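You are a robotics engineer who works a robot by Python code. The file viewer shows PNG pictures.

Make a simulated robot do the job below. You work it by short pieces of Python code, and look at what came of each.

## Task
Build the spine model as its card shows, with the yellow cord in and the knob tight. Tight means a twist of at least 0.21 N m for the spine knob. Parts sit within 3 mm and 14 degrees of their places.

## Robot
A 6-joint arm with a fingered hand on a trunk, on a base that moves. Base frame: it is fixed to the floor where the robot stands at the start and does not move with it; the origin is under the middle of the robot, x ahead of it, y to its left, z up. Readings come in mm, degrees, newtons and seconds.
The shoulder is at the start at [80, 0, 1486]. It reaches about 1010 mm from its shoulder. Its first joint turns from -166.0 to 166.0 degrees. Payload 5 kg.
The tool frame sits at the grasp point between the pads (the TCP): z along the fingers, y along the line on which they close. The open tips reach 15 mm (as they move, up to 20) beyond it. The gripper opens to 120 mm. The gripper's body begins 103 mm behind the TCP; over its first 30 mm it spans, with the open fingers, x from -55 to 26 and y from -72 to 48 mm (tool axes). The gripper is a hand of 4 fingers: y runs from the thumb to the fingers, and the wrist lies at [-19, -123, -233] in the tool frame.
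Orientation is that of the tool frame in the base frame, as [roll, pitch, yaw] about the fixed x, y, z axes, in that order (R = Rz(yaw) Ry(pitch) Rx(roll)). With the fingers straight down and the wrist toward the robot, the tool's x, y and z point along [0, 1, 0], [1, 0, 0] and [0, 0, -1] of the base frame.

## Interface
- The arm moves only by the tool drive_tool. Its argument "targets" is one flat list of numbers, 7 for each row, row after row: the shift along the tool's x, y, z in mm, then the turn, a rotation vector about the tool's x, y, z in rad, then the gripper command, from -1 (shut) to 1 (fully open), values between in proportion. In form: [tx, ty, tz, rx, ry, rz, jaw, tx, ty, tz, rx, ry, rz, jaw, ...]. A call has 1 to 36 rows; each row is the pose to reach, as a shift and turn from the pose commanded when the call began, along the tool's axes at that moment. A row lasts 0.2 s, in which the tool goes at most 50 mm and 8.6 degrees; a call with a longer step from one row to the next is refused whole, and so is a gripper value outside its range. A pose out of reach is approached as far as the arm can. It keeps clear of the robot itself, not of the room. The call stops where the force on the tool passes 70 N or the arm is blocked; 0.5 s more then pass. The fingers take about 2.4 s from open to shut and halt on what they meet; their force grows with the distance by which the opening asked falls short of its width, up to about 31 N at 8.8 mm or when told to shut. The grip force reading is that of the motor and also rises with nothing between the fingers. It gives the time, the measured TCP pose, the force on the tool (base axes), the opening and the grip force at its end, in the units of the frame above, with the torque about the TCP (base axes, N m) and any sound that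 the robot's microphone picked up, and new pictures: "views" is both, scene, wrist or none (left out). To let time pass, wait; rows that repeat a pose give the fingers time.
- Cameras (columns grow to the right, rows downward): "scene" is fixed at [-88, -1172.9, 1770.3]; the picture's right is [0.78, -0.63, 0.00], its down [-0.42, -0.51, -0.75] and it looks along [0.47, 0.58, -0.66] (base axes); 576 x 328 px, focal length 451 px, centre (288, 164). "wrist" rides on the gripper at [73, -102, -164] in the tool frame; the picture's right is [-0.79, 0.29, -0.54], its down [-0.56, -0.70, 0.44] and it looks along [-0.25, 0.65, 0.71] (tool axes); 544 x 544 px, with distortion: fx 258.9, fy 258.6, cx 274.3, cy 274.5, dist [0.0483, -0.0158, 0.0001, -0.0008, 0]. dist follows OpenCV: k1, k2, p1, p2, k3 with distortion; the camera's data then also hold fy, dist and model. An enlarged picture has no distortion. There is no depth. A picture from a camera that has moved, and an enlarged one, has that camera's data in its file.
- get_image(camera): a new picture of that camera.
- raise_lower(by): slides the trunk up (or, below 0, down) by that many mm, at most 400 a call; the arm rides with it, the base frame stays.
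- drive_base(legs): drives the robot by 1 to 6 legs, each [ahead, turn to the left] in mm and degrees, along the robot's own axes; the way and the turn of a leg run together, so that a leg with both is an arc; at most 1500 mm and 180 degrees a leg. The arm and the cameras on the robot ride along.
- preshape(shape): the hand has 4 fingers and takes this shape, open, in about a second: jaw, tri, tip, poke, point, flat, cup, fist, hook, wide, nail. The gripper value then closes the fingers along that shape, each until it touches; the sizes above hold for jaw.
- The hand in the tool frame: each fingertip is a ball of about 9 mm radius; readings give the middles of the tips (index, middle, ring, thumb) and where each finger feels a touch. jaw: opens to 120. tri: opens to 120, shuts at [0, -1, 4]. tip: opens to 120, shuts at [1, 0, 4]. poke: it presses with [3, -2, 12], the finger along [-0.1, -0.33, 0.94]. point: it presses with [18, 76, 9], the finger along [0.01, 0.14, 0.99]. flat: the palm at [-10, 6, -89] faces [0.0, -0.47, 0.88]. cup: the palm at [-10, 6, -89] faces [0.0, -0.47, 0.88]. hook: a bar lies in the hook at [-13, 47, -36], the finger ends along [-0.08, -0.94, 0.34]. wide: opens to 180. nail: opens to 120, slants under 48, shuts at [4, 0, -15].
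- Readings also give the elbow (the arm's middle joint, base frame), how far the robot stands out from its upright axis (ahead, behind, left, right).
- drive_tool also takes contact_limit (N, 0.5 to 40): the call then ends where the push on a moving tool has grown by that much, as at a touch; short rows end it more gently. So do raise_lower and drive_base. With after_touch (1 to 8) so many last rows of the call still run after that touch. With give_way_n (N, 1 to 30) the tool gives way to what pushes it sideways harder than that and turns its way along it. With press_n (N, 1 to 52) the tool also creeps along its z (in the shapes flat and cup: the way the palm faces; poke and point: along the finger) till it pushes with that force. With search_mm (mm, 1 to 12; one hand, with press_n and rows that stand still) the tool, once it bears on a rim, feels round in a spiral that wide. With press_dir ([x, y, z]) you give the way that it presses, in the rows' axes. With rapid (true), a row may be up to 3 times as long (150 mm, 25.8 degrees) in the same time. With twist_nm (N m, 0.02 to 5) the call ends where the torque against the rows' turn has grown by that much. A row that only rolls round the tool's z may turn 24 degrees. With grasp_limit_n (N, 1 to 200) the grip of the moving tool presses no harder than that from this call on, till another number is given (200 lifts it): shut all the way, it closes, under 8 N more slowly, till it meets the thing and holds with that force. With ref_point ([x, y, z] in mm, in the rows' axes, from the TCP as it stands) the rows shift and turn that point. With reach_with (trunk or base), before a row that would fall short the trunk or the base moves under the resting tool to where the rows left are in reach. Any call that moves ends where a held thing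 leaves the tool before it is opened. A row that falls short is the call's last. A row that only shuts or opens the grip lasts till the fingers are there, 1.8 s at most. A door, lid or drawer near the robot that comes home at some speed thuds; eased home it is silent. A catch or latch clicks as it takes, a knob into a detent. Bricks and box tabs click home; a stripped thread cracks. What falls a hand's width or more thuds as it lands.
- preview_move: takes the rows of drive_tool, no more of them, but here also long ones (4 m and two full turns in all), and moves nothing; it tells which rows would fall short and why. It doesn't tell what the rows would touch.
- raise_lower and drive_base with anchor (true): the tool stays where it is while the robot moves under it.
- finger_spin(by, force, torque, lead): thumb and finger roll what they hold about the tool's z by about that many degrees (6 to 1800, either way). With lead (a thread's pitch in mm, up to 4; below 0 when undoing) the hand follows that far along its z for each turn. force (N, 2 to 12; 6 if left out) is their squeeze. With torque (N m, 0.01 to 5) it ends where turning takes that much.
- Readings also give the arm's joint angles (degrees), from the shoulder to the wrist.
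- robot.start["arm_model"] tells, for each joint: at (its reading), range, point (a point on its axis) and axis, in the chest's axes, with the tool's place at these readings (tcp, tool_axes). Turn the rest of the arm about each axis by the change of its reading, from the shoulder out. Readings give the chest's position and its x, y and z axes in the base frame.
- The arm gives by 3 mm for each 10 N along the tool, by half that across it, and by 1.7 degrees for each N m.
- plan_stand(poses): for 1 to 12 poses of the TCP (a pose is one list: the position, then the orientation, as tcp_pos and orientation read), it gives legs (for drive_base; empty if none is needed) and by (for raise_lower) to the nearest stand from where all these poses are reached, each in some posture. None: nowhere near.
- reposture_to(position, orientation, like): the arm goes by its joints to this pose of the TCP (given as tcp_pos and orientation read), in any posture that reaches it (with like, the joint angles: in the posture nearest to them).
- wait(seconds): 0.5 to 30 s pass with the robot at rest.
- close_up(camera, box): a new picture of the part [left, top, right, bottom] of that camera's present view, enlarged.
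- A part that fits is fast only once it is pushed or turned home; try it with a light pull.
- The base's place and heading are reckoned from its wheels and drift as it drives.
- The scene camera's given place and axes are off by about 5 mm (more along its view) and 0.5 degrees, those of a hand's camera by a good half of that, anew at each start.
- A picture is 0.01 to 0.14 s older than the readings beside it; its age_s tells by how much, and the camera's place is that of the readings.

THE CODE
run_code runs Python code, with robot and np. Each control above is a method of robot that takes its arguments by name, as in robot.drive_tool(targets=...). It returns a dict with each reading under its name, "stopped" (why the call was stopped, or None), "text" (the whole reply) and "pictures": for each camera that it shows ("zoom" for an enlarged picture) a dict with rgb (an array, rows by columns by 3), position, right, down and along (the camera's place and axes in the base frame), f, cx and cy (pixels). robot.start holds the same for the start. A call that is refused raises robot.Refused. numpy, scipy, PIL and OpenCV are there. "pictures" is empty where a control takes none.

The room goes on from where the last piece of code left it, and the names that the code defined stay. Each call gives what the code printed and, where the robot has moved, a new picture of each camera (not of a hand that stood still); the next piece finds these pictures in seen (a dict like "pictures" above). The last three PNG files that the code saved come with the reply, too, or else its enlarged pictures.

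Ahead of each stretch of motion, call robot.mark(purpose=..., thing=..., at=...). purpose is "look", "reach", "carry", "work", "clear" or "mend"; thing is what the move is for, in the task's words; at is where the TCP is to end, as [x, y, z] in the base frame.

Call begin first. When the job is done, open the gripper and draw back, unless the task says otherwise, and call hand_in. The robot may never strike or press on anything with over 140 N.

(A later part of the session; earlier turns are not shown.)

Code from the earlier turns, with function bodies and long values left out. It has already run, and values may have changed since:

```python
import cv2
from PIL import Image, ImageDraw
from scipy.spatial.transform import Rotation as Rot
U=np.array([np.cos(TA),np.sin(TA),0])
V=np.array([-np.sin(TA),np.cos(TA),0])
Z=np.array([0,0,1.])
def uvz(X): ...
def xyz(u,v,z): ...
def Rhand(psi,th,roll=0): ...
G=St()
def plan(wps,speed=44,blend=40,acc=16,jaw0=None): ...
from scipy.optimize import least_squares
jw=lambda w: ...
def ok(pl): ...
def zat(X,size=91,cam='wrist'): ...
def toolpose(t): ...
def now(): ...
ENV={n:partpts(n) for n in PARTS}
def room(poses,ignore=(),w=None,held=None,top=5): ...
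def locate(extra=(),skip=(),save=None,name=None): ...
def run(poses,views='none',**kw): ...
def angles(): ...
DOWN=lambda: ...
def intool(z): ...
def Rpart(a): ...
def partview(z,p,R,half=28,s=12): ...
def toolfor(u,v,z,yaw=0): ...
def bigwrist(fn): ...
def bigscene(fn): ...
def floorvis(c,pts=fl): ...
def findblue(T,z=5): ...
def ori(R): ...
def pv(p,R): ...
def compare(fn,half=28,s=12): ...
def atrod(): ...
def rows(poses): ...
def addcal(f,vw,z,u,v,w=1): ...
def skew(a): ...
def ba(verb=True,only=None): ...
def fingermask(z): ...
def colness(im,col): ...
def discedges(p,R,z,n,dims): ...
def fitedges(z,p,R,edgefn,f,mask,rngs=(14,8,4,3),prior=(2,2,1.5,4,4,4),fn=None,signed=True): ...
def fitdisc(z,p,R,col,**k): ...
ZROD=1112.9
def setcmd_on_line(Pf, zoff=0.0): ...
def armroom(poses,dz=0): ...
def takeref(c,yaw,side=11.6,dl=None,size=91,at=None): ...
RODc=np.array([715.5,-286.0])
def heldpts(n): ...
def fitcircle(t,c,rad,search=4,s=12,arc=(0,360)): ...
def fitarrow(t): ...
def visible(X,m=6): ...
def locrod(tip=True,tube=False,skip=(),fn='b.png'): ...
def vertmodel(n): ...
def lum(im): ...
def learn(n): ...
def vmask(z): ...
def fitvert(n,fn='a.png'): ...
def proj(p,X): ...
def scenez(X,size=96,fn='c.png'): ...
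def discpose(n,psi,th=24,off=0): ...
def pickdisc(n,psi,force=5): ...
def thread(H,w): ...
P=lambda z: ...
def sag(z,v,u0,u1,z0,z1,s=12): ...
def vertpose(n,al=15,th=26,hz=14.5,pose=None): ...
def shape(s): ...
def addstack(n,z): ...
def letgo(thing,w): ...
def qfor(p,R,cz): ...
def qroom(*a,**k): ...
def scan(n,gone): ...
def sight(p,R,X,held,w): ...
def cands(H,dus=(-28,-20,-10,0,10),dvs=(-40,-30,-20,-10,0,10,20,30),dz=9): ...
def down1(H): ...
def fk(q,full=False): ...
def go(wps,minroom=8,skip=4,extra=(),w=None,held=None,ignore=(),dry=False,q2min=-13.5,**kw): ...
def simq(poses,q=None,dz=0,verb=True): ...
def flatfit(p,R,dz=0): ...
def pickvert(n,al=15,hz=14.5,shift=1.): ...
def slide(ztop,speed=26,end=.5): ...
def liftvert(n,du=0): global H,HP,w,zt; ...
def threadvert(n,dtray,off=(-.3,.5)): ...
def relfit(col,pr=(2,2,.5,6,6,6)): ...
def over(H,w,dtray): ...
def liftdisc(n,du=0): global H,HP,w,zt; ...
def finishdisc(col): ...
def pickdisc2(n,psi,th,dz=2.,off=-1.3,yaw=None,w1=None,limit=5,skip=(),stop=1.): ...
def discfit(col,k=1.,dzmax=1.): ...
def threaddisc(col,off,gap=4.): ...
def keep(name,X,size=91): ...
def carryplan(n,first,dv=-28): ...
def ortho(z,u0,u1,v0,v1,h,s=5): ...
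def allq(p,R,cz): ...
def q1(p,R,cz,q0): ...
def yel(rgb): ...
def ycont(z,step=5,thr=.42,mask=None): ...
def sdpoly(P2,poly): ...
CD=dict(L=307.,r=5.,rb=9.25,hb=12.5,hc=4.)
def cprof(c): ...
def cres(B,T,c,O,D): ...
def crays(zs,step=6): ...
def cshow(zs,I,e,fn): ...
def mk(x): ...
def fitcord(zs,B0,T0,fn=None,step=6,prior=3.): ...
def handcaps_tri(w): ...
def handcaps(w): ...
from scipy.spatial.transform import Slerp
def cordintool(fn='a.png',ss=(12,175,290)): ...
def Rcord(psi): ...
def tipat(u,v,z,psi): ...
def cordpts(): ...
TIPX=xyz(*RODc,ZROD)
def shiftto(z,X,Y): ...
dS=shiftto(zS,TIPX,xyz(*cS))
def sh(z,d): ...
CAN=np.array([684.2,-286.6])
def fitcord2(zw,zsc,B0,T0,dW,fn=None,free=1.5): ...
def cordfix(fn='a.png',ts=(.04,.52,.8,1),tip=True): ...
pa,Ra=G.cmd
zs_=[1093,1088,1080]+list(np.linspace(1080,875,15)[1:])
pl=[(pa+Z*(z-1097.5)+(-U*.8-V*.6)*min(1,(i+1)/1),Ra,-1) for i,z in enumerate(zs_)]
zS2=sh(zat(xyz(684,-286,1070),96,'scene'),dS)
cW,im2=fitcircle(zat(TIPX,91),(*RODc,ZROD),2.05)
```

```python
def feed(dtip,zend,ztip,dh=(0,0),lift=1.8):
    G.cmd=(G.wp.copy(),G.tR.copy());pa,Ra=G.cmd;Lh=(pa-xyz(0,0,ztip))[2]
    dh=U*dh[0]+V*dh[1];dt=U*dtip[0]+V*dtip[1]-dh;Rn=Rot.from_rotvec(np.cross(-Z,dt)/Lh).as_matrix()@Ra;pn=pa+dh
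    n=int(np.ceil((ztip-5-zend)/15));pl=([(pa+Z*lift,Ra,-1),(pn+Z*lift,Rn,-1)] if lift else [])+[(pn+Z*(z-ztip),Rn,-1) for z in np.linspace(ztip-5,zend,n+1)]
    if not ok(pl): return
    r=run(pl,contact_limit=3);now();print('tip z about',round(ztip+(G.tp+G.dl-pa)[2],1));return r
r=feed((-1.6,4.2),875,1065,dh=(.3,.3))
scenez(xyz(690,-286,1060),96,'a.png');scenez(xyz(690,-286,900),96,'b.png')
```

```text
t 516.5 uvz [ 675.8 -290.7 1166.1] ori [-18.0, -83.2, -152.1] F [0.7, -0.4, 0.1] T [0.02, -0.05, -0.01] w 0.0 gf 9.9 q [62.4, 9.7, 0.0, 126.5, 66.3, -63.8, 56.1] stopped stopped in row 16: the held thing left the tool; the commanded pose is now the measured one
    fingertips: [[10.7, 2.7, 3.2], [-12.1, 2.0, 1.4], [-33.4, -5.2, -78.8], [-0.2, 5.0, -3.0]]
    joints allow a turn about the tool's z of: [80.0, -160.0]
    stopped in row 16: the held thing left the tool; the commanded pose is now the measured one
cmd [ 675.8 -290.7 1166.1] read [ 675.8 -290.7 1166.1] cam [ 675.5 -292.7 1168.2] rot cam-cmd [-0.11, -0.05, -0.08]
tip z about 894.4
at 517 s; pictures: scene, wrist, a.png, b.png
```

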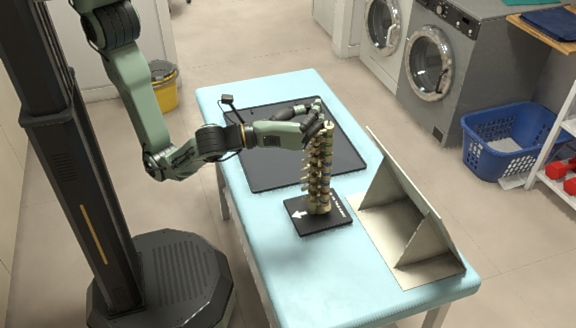

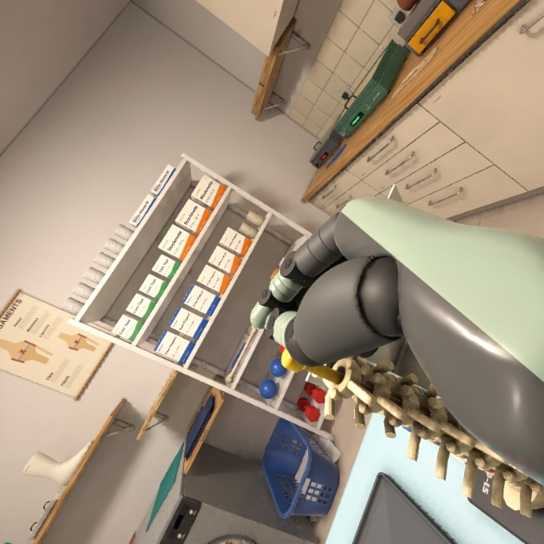

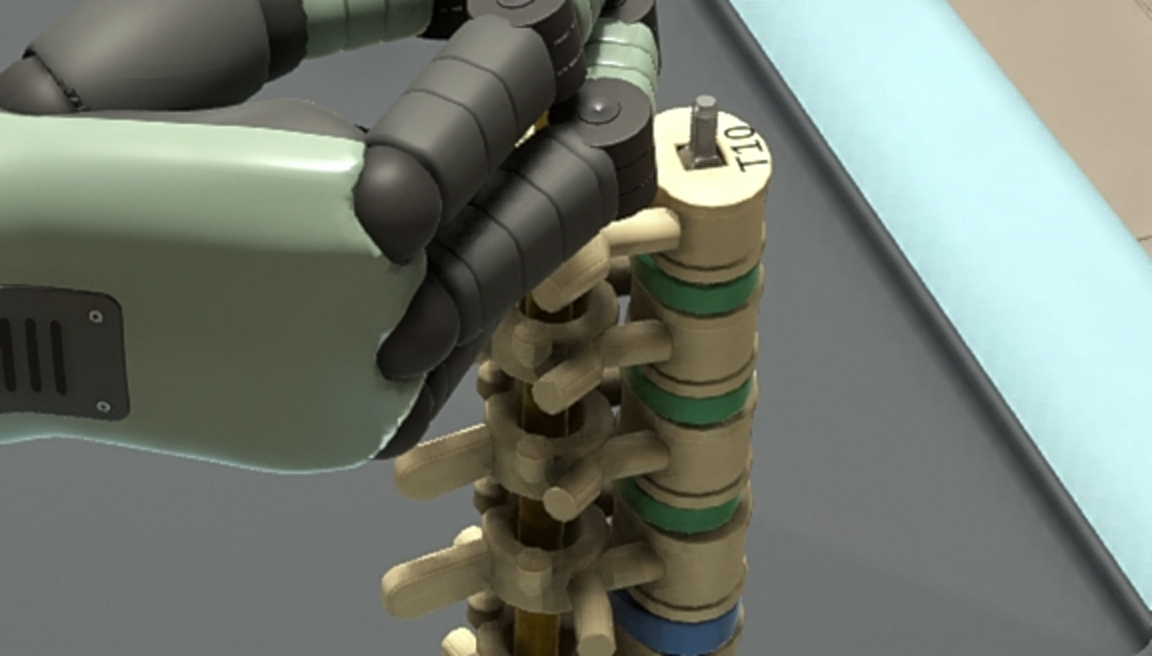

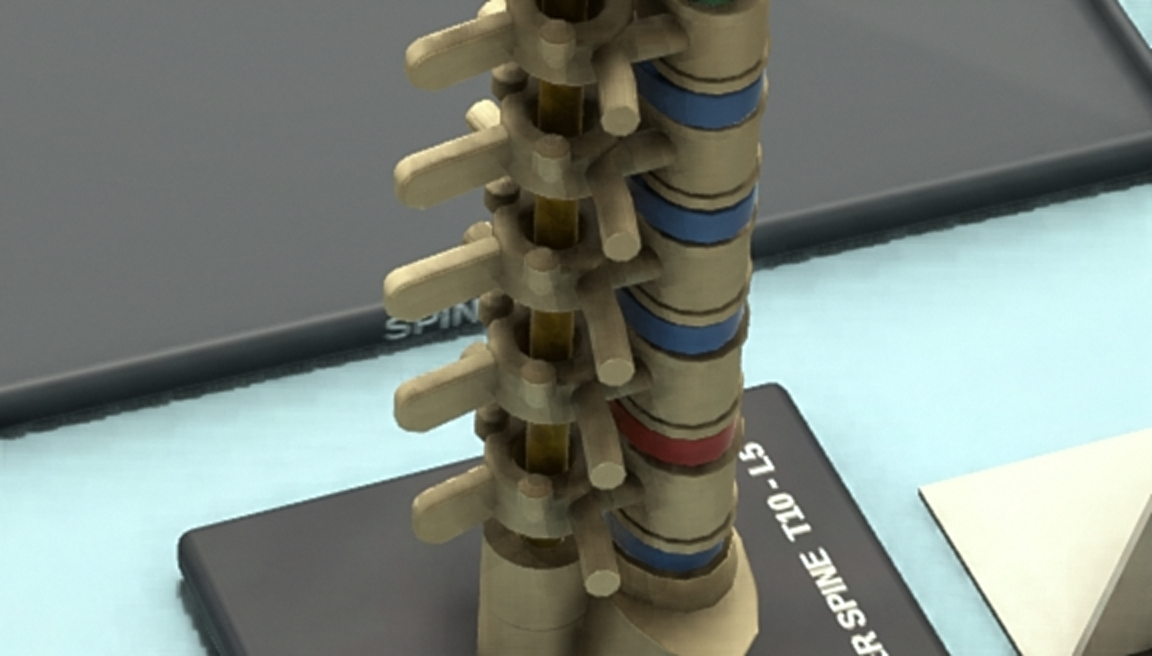

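```python
print(G.r['text'])
zs=[zat(xyz(684,-286,1125),110),zat(xyz(684,-286,1030),110),zat(xyz(684,-286,860),91)]
Image.fromarray(np.hstack([z['rgb'] for z in zs])).save('a.png')
B_,T_=fitcord([sh(z,G.dl) for z in zs],xyz(684,-286,1146),xyz(684,-286,838.5),None)
z=zat(xyz(684,-286,845),48,'scene');Image.fromarray(cv2.resize((255*(z['rgb']/255.)**.7).astype(np.uint8),None,fx=2,fy=2,interpolation=cv2.INTER_CUBIC)).save('b.png')
z=zat(xyz(684,-286,840),45);Image.fromarray(cv2.resize((255*(z['rgb']/255.)**.8).astype(np.uint8),None,fx=1.5,fy=1.5,interpolation=cv2.INTER_CUBIC)).save('c.png')
```

```text
time_s: 516.5
tcp_pos: [533.0, -507.1, 1166.1]
orientation: [-18.0, -83.2, -152.1]
contact_force: [0.7, -0.4, 0.1]
ft_torque: [0.02, -0.05, -0.01]
width: 0.0
gripper_force: 9.9
shape: tri
fingertips: [[10.7, 2.7, 3.2], [-12.1, 2.0, 1.4], [-33.4, -5.2, -78.8], [-0.2, 5.0, -3.0]]
joint angles: [62.4, 9.7, 0.0, 126.5, 66.3, -63.8, 56.1]
elbow: [255.8, -162.3, 906.4]
joints allow a turn about the tool's z of: [80.0, -160.0]
trunk travel left (down, up): [-581.0, 259.0]
robot x, y, heading: [162.3, -34.7, -21.0]
stands out: [532.0, 296.0, 338.0, 415.0]
chest position: [166.2, -29.8, 1302.5]
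chest axes: [[0.9368, -0.3498, 0.0], [0.3498, 0.9368, 0.0002], [-0.0001, -0.0002, 1.0]]
stopped in row 16: the held thing left the tool; the commanded pose is now the measured one
cord bead [ 681.5 -278.  1146.6] tip [ 684.6 -289.3  839.3] med 0.179 n 235
at 517 s; pictures: a.png, b.png, c.png
```

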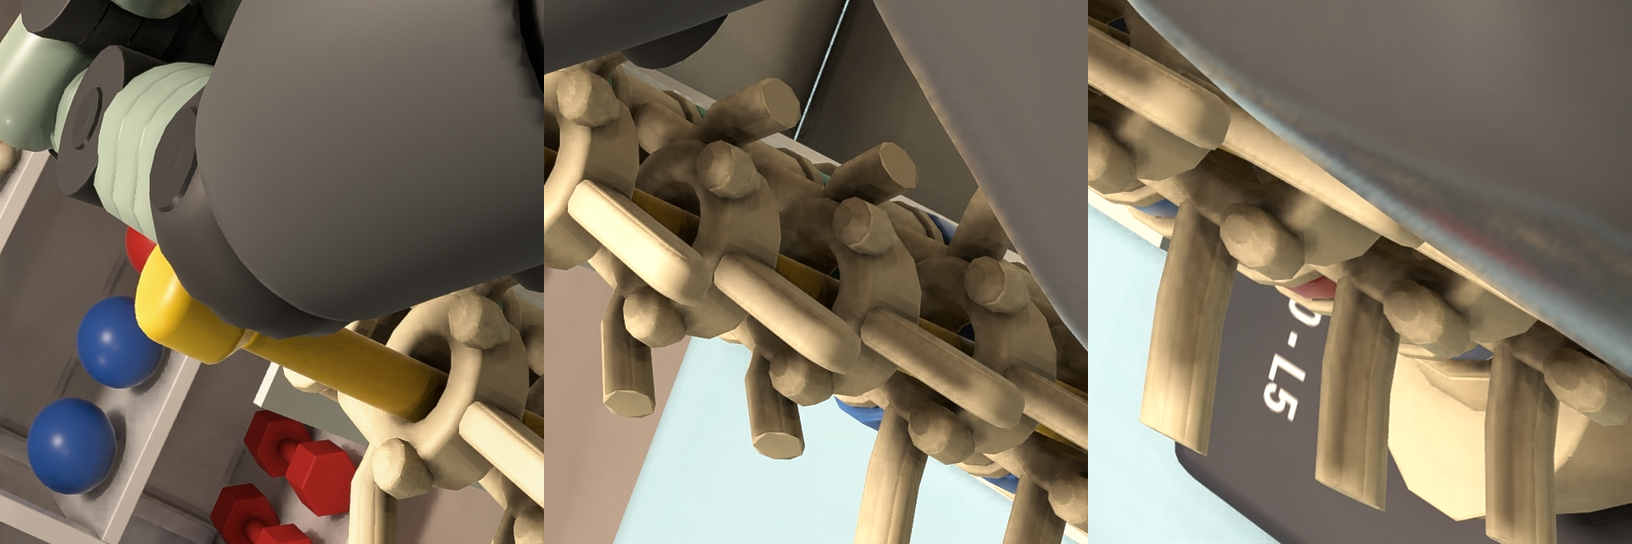

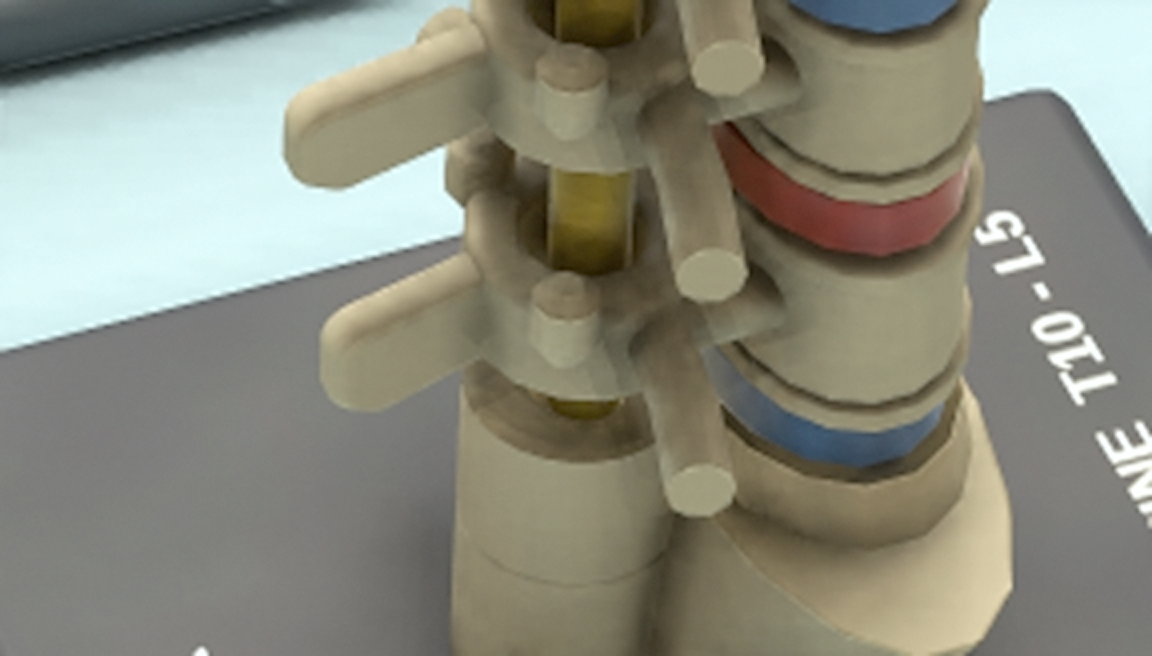

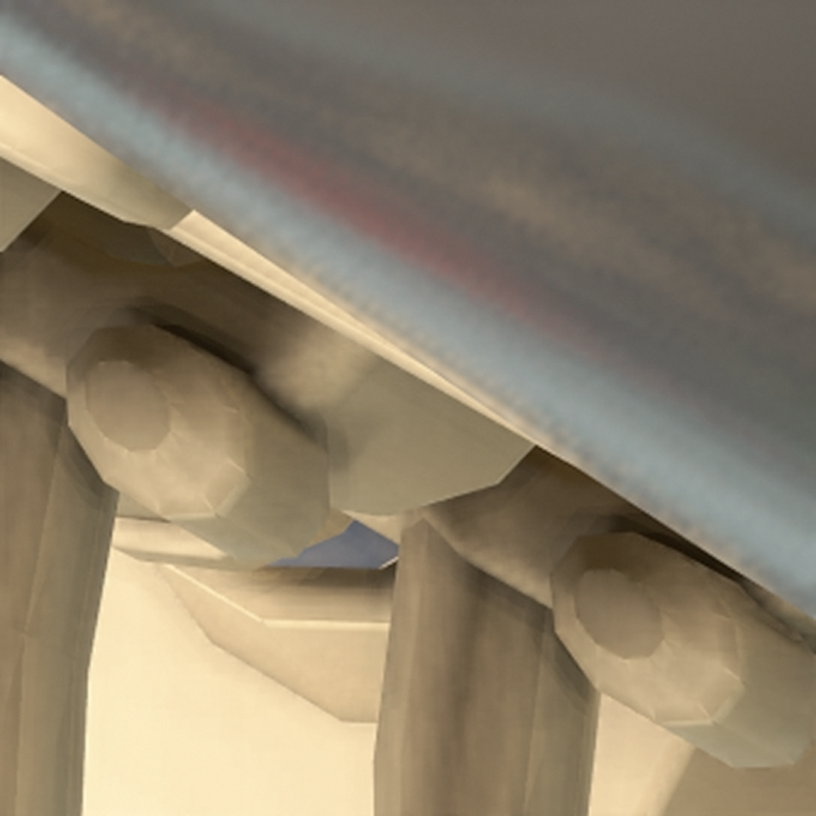

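```python
CB,CT=B_.copy(),T_.copy();cd=(CB-CT)/CD['L']
G.wp=G.tp+G.dl;print(uvz(G.wp),uvz(G.p))
RB=Rhand(30,70);RB=Rot.from_rotvec(np.cross(Z,cd)).as_matrix()@RB
pg=CB-cd*5.5-RB@np.array([0,-.6,3.5]);print(uvz(pg))
ENV['cord']=np.array([[*(CB-cd*s),5.] for s in np.arange(16,60,2.)]+[[*(CB-cd*s),9.4] for s in(5,7.5)])
G.shape='tip'
for dz in(0,-20,-28,-34): print(dz,end=' ');room([(pg+Z*dz-V*7+U*2.6,Rhand(30,70),-1)],w=18,ignore=('cord',))
G.shape='tri';simq([(pg,RB,0),(pg-Z*34,RB,0)])
robot.mark(purpose='mend',thing='yellow cord',at=list(pg))
shape('tip');print(G.r['fingertips']);now()
zs=[zat(xyz(684,-286,1125),110),zat(xyz(684,-286,1040),110),zat(xyz(684,-286,970),91)]
B_,T_=fitcord([sh(z,G.dl) for z in zs],CB,CT,'a.png',step=3)
```

```text
[ 676.3 -291.9 1168.4] [ 675.8 -290.7 1166.1]
[ 679.  -280.3 1142.4]
0 room [('rod', (26.4, 'index', 0)), ('stack', (27.8, 'ring', 0)), ('card', (174.7, 'index', 0))]
-20 room [('rod', (14.2, 'index', 0)), ('stack', (15.5, 'thumb', 0)), ('card', (164.3, 'index', 0))]
-28 room [('stack', (7.5, 'thumb', 0)), ('rod', (12.2, 'index', 0)), ('card', (160.6, 'index', 0))]
-34 room [('stack', (1.6, 'thumb', 0)), ('rod', (12.0, 'index', 0)), ('card', (158.0, 'index', 0))]
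rows 2 ikerr 0.0 maxstep 22.0 min [ 60.6  13.    0.  131.1  49.3 -85.8  48. ] max [ 60.6  17.3   0.  133.   49.9 -81.8  52.7] end [ 60.6  13.    0.  131.1  49.9 -81.8  48. ]
[[2.0, 65.1, 4.6], [-11.8, -3.9, -53.1], [-33.1, -8.0, -66.0], [-0.9, -61.2, 5.5]]
cmd [ 675.8 -290.7 1166.1] read [ 675.8 -290.4 1166.1] cam [ 675.5 -292.8 1168.2] rot cam-cmd [-0.1, -0.05, -0.08]
cord bead [ 618.1 -282.9 1196.2] tip [ 732.2 -281.6  910.6] med 1.244 n 325
at 518 s; pictures: scene, wrist, a.png
```

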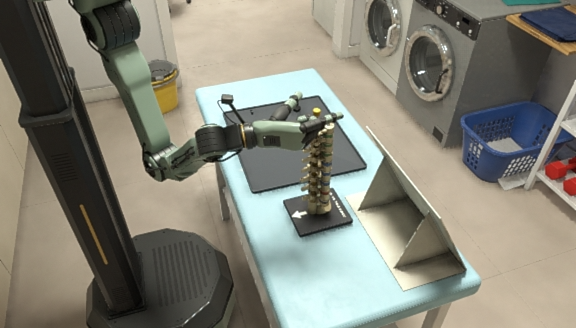

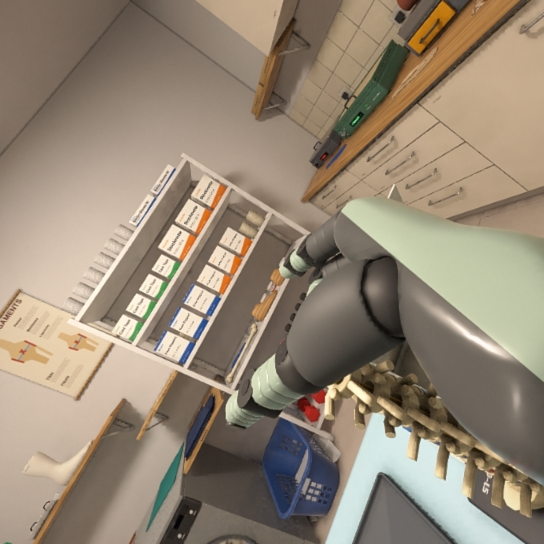

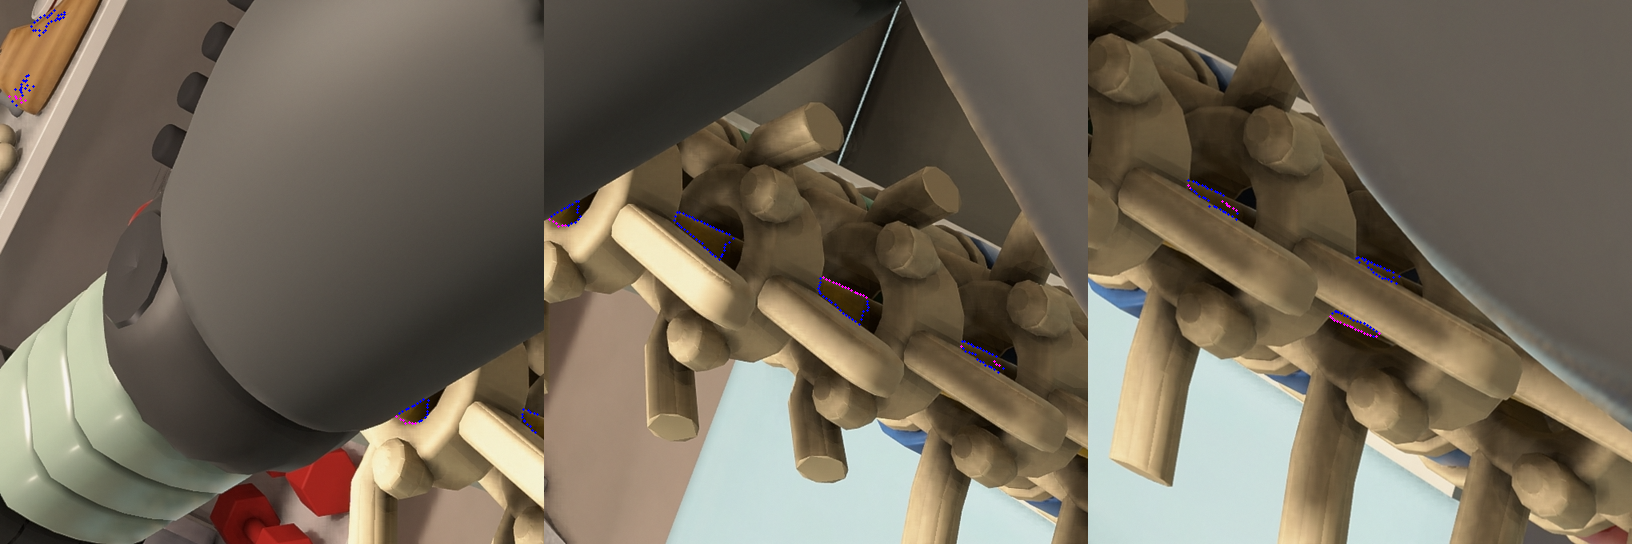

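```python
zsc=[zat(xyz(684,-286,1110),96,'scene'),zat(xyz(684,-286,1000),96,'scene'),zat(xyz(684,-286,890),96,'scene')]
def scenefit(zsc,B0,T0,fn='a.png'):
    Os,Ds,Is=crays([sh(z,dS) for z in zsc],2);k=np.abs(cres(B0,T0,CD,Os,Ds))<3.5;Os,Ds,Is=Os[k],Ds[k],Is[k]
    lat=np.cross(Ds.mean(0),Z);lat/=np.linalg.norm(lat);c=dict(CD)
    def mk(x): c.update(r=CD['r']+x[3],rb=CD['rb']+x[3]);return B0+lat*x[0]+Z*x[2],T0+lat*x[1]+Z*x[2],c
    x=np.zeros(4)
    for fs in(1,.4,.2): x=least_squares(lambda x:np.r_[cres(*mk(x),Os,Ds),x[2]*.05,x[3]*2],x,loss='cauchy',f_scale=fs).x
    e=cres(*mk(x),Os,Ds);print('lat',uvz(lat*10),'bead, tip shift to the right, up, dr',np.round(x,2).tolist(),'n',len(e),'inl',int((abs(e)<.3).sum()));cshow(zsc,Is,e,fn);return x,lat
x,lat=scenefit(zsc,CB,CT)
scenez(xyz(690,-286,1110),96,'b.png')
```

```text
lat [ 9.2 -3.9  0. ] bead, tip shift to the right, up, dr [2.95, -0.4, -1.37, -0.12] n 297 inl 175
at 518 s; pictures: a.png, b.png
```

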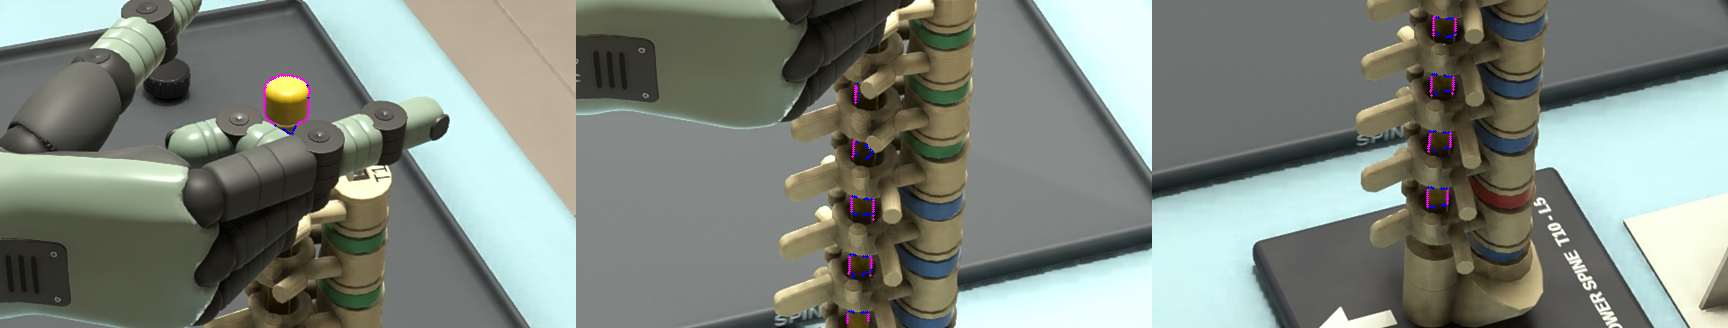

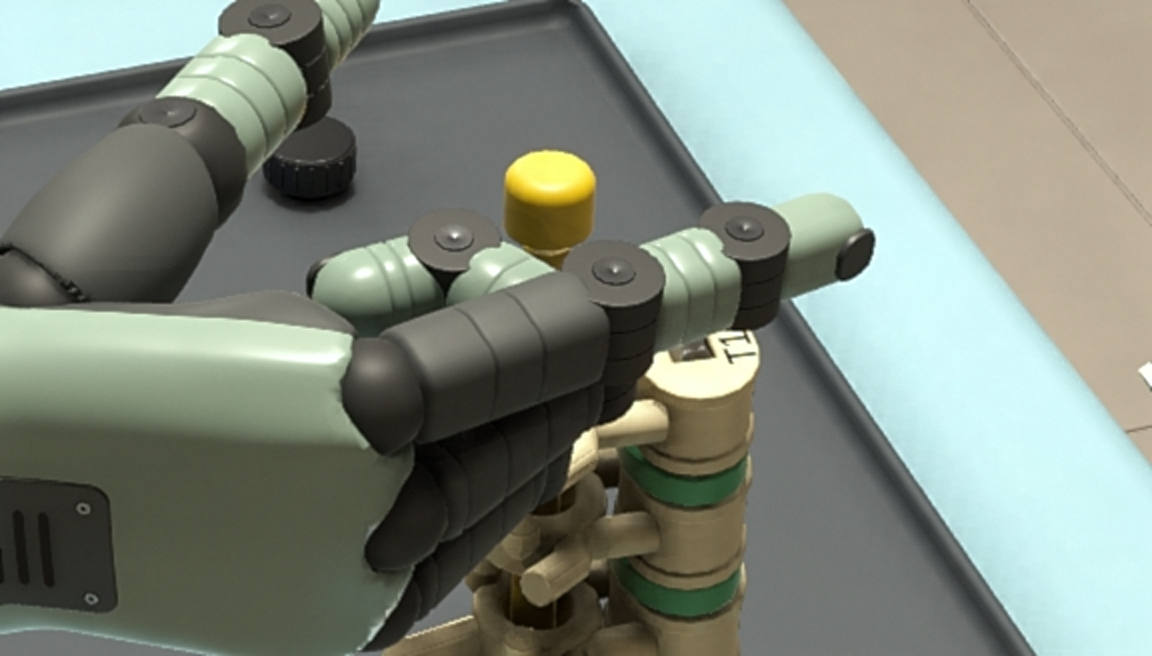

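```python
G.dl=G.dl-V*1.2;G.wp=G.tp+G.dl
CB=xyz(683.9,-279.1,1145.8);CT=xyz(684,-289.5,838.5);cd=(CB-CT)/np.linalg.norm(CB-CT)
RB=Rot.from_rotvec(np.cross(Z,cd)).as_matrix()@Rhand(30,70);pg=CB-cd*5.5-RB@np.array([0,-.6,3.5])
ENV['cord']=np.array([[*(CB-cd*s),5.] for s in np.arange(16,60,2.)]+[[*(CB-cd*s),9.4] for s in(5,7.5)])
G.cmd=(G.wp.copy(),G.tR.copy());pa,Ra=G.cmd;sl=Slerp([0,1],Rot.from_matrix([Ra,RB]))
ts=[.04,.14,.28,.43,.58,.72,.85,.94,.99,1];ws=[110,100,90,80,70,60,50,40,31,31]
pl=[(pa+(pg-pa)*t,sl(t).as_matrix(),jw(w_)) for t,w_ in zip(ts,ws)];simq(pl)
if room(pl)>4 and ok(pl):
    run(pl);now()
    zs=[zat(xyz(684,-281,1132),110),zat(xyz(684,-284,1040),110),zat(xyz(684,-286,960),91)]
    Image.fromarray(np.hstack([z['rgb'] for z in zs])).save('a.png');scenez(xyz(690,-286,1120),96,'b.png')
```

```text
rows 10 ikerr 0.0 maxstep 3.3 min [ 60.4  10.2   0.  126.6  48.9 -86.3  53. ] max [ 62.9  17.8   0.  132.6  65.8 -64.9  56.1] end [ 60.4  17.8   0.  132.6  48.9 -86.3  53. ]
room [('cord', (4.4, 'thumb', 8)), ('rod', (24.7, 'index', 9)), ('stack', (25.9, 'ring', 9)), ('card', (171.3, 'index', 6))]
t 520.0 uvz [ 682.8 -280.5 1138.9] ori [175.5, -69.0, 14.0] F [-0.3, -0.6, 0.3] T [0.0, 0.01, 0.0] w 32.0 gf 4.6 q [59.8, 17.4, 0.0, 132.8, 48.5, -85.9, 53.0] stopped None
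    fingertips: [[0.7, 20.9, 3.3], [-12.7, -5.2, -57.4], [-32.7, -8.0, -66.5], [1.0, -22.2, 3.3]]
    joints allow a turn about the tool's z of: [30.0, -140.0]
cmd [ 681.4 -281.4 1141.6] read [ 682.8 -280.5 1138.9] cam [ 683.8 -280.8 1141. ] rot cam-cmd [0.11, -0.04, -0.05]
at 520 s; pictures: scene, wrist, a.png, b.png
```

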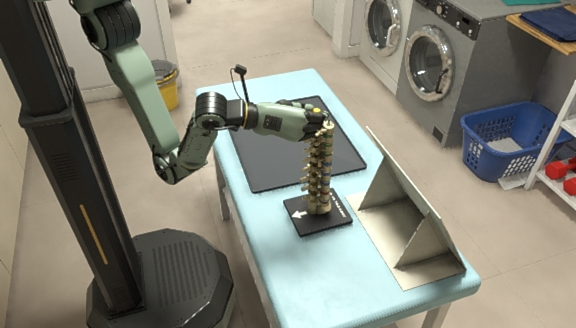

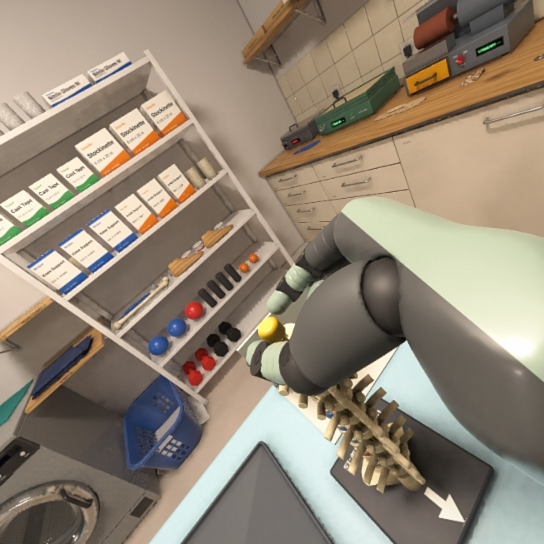

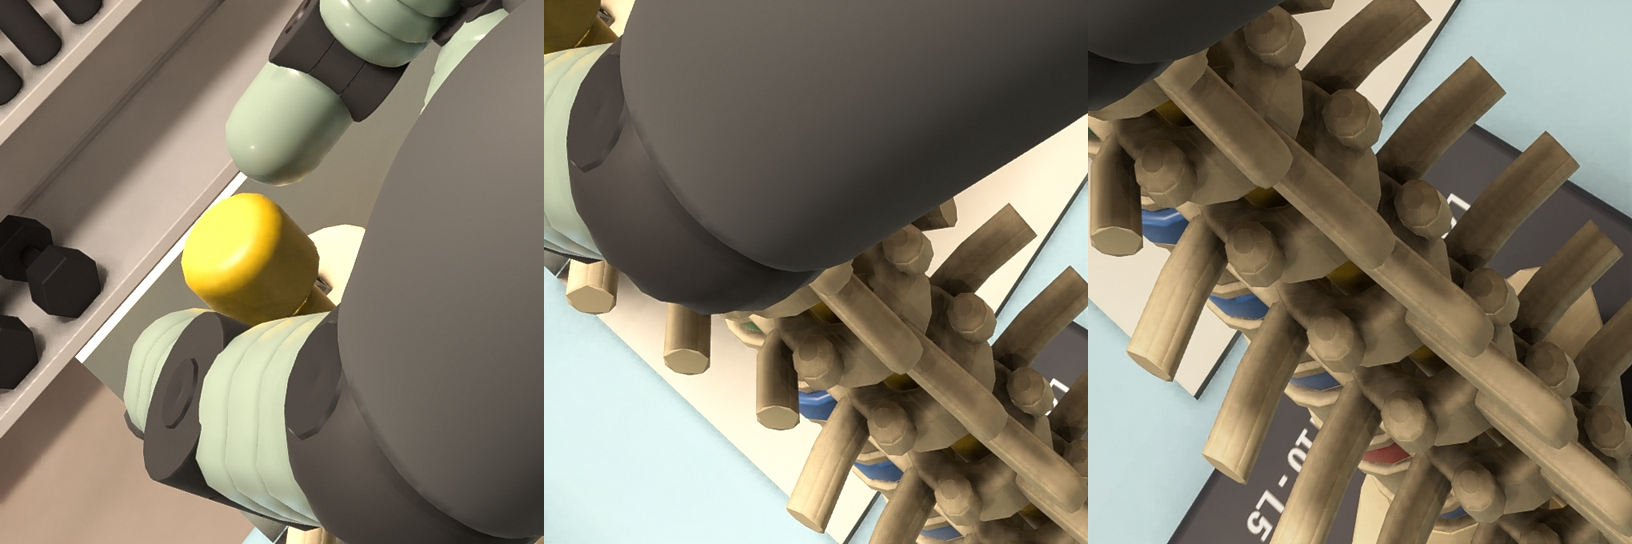

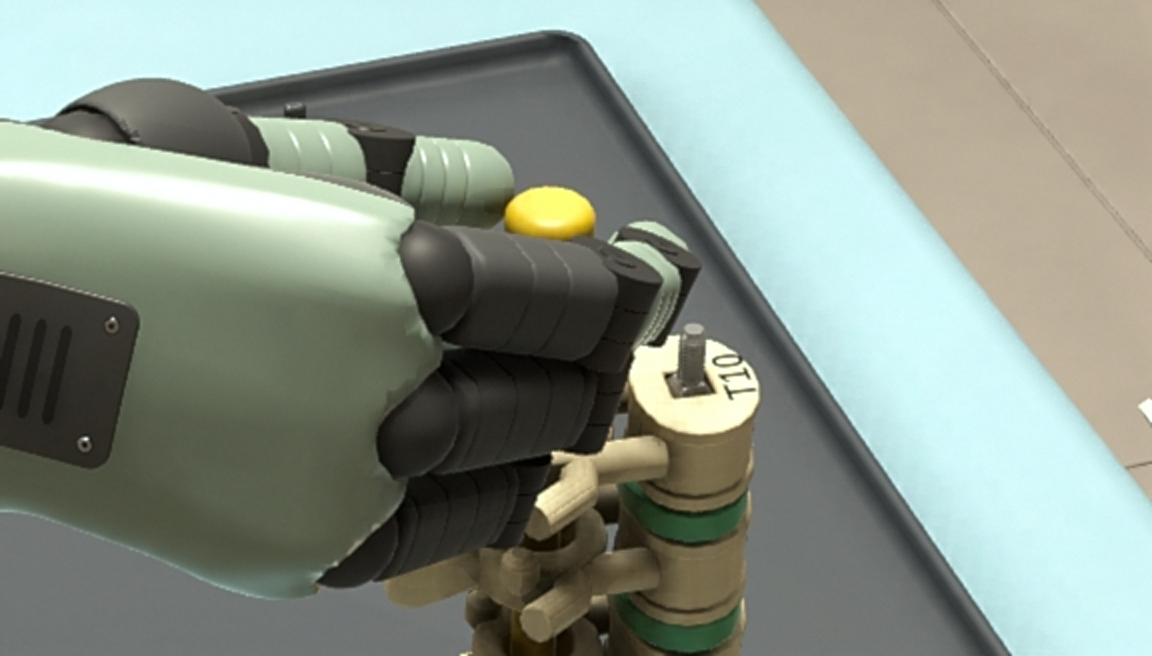

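```python
def cprof(c):
    k=c.get('k',2.2);arc=[(k-k*np.cos(a)+1e-4,c['rb']-k+k*np.sin(a)) for a in np.radians([0,30,60,90])]
    return np.array([(0,0)]+arc+[(c['hb'],c['rb']),(c['hb']+c['hc'],c['r']),(c['L']-.9,c['r']),(c['L']-1e-4,c['r']-.9),(c['L'],0)],float)
def beadfit(B0,d,fn='a.png',free=False):
    z=zat(B0-d*8,60);O_,D_,I_=crays([z],3);k=np.abs(cres(B0,B0-d*CD['L'],CD,O_,D_))<5;O_,D_,I_=O_[k],D_[k],I_[k];c=dict(CD)
    def mk(x):
        if free: c.update(k=2.2+x[3],hb=CD['hb']+x[4])
        return B0+x[:3],B0+x[:3]-d*CD['L'],c
    x=np.zeros(5)
    for fs in(1,.3,.1): x=least_squares(lambda x:np.r_[cres(*mk(x),O_,D_),x*.02],x,loss='cauchy',f_scale=fs).x
    e=cres(*mk(x),O_,D_);cshow([z],I_,e*3,fn);B=B0+x[:3];print('bead (cam frame)',uvz(B),'extra',np.round(x[3:],2),'med',round(float(np.median(abs(e))),3),'grip point in tool',G.tR.T@(B-d*5.5-G.tp));return B
Bc=beadfit(CB,cd,free=True);print(G.tR.T@(CB-cd*5.5-G.tp-G.dl))
```

```text
bead (cam frame) [ 686.8 -278.7 1145.6] extra [ 1.3 -0.3] med 0.083 grip point in tool [ 0.5 -0.2  3.6]
[-0.6 -2.   0.7]
at 520 s; pictures: a.png
```

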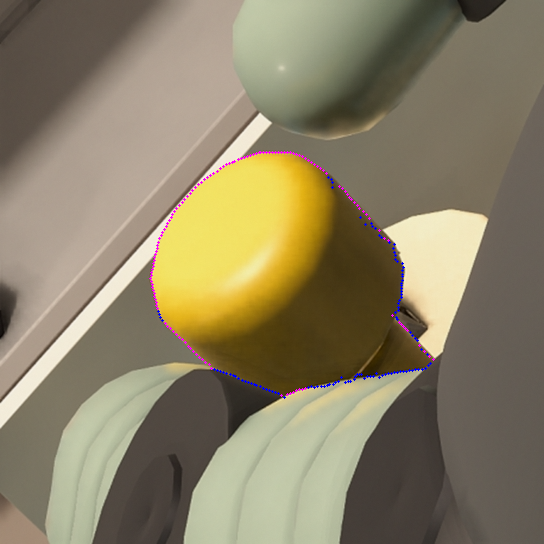

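```python
CD['k']=3.5;CD['hb']=12.2
pa,Ra=G.cmd;pb=pa-cd*2.3
r=run([(pb,Ra,jw(25)),(pb,Ra,-1),(pb,Ra,-1)],grasp_limit_n=6);now();angles()
Bc=beadfit(Bc,cd)
zsc=[zat(xyz(684,-286,1110),96,'scene'),zat(xyz(684,-286,1000),96,'scene'),zat(xyz(684,-286,890),96,'scene')]
x,lat=scenefit(zsc,CB,CT,'b.png')
def tubeview(fn='c.png'):
    z=sh(zat(xyz(684,-286,850),48,'scene'),dS);im=cv2.resize((255*(z['rgb']/255.)**.7).astype(np.uint8),None,fx=2,fy=2,interpolation=cv2.INTER_CUBIC);Image.fromarray(im).save(fn);return z
zt0=tubeview()
```

```text
t 521.9 uvz [ 681.7 -278.2 1138.5] ori [175.2, -69.1, 14.2] F [-0.7, 0.2, 0.2] T [0.03, -0.01, 0.02] w 16.8 gf 5.8 q [60.0, 17.1, 0.0, 132.8, 48.6, -85.7, 52.7] stopped None
    mean force: [-0.28, -0.14, 0.07]
    fingertips: [[1.7, 15.4, 4.6], [-11.0, -4.6, -65.3], [-32.7, -6.7, -73.8], [1.4, -16.8, 2.7]]
    touch: [[2.1, 9.6, 5.3], -, -, [-0.1, -8.8, 3.5]]
    joints allow a turn about the tool's z of: [30.0, -140.0]
cmd [ 681.4 -281.5 1139.3] read [ 681.7 -278.2 1138.5] cam [ 682.2 -279.3 1139.3] rot cam-cmd [0.02, -0.03, 0.11]
index normal down deg 0.5 len 5.9 contact rel tcp [ 9.7 -5.5  0.4]
thumb normal down deg 10.2 len 8.2 contact rel tcp [-1.6  9.2 -1.6]
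bead (cam frame) [ 686.9 -278.1 1146. ] extra [0. 0.] med 0.095 grip point in tool [2.7 1.5 3.9]
lat [ 9.2 -3.9  0. ] bead, tip shift to the right, up, dr [1.01, 1.32, 0.53, -0.03] n 250 inl 133
at 522 s; pictures: scene, wrist, a.png, b.png, c.png
```

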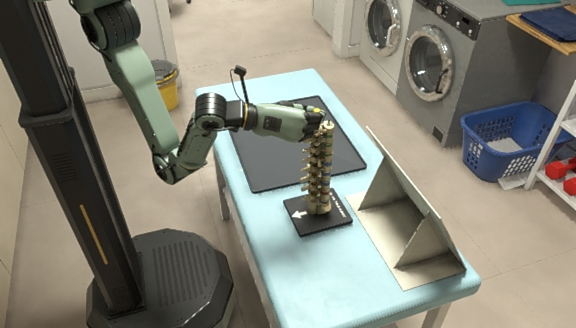

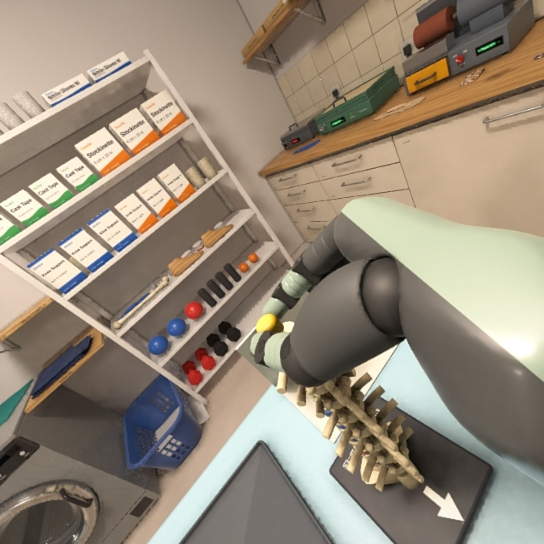

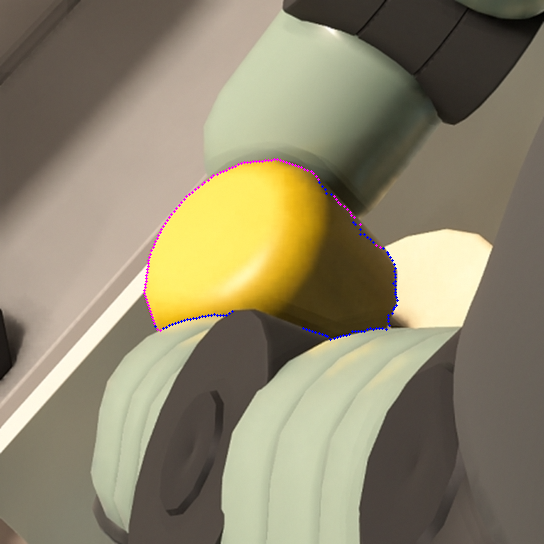

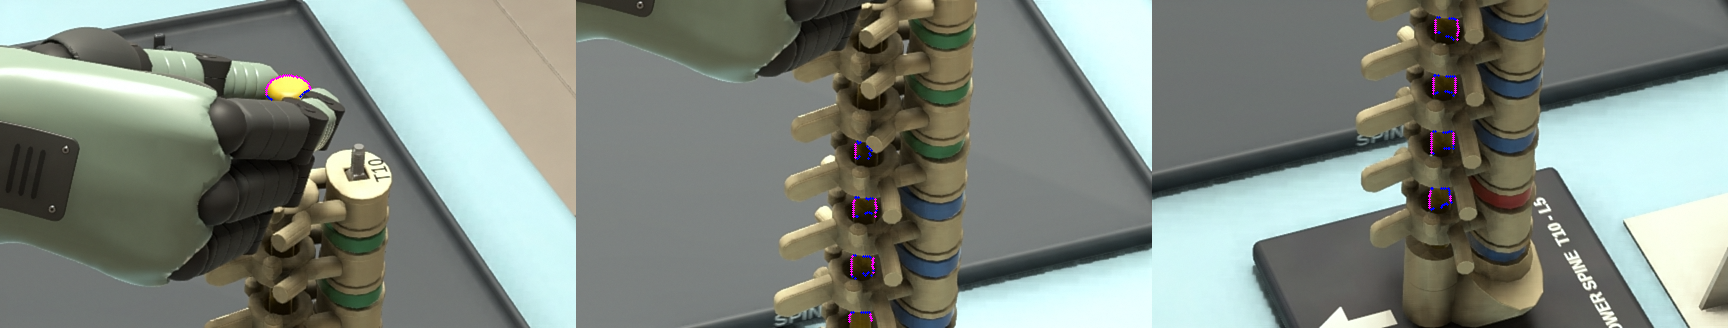

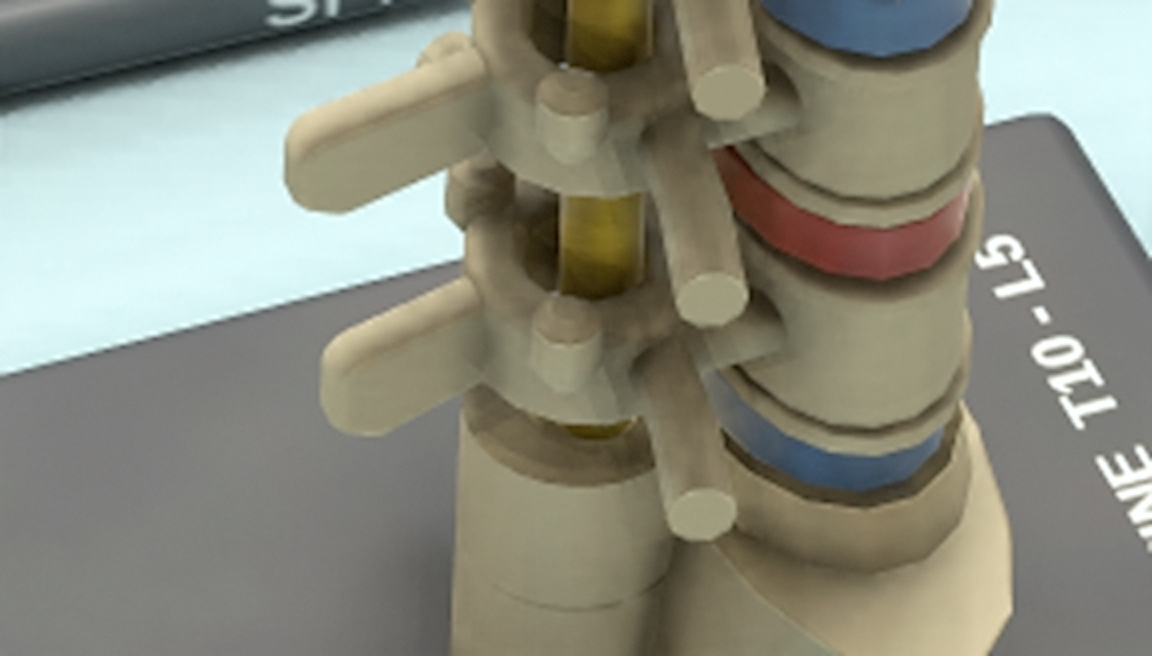

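```python
def swing(dbead,dtip,dz,n=3,Lc=300):
    pa,Ra=G.cmd;g=pa+Ra@np.array([1,0,3.5]);db=U*dbead[0]+V*dbead[1];dt=U*dtip[0]+V*dtip[1]-db;out=[]
    for t in np.linspace(0,1,n+1)[1:]:
        Q=Rot.from_rotvec(np.cross(-Z,dt)/Lc*t).as_matrix();out.append((g+db*t+Z*dz+Q@(pa-g),Q@Ra,-1))
    return out
pl=swing((-.8,-7.2),(-3.2,3.6),1.0)
run(pl);now();Bc=beadfit(Bc-V*7+Z,Z)
zsc=[zat(xyz(684,-286,1110),96,'scene'),zat(xyz(684,-286,1000),96,'scene'),zat(xyz(684,-286,890),96,'scene')]
x,lat=scenefit(zsc,xyz(*CAN,1147),xyz(*CAN,839.5),'b.png');zt1=tubeview()
z=zat(xyz(684,-286,930),91);Image.fromarray(cv2.resize((255*(z['rgb']/255.)**.7).astype(np.uint8),None,fx=1.6,fy=1.6,interpolation=cv2.INTER_CUBIC)).save('a.png')
```

```text
t 523.1 uvz [ 679.8 -285.3 1137.2] ori [-178.8, -69.6, 8.8] F [0.5, 0.3, -0.8] T [-0.01, -0.04, -0.01] w 16.4 gf 6.1 q [60.8, 18.3, 0.0, 131.5, 49.6, -87.1, 54.2] stopped None
    fingertips: [[2.3, 14.4, 4.1], [-10.8, -2.8, -69.4], [-32.8, -5.6, -77.5], [-0.3, -16.6, 2.4]]
    touch: [[1.9, 7.5, 3.9], -, -, [0.4, -8.7, 3.2]]
    joints allow a turn about the tool's z of: [30.0, -140.0]
cmd [ 680.6 -288.7 1140.2] read [ 679.8 -285.3 1137.2] cam [ 680.7 -287.2 1139.7] rot cam-cmd [0.04, -0.02, 0.18]
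bead (cam frame) [ 685.7 -285.9 1146. ] extra [0. 0.] med 0.089 grip point in tool [2.5 1.3 4.4]
lat [ 9.2 -3.9  0. ] bead, tip shift to the right, up, dr [-0.74, 2.59, -0.23, -0.07] n 308 inl 172
at 523 s; pictures: scene, wrist, b.png, c.png, a.png
```

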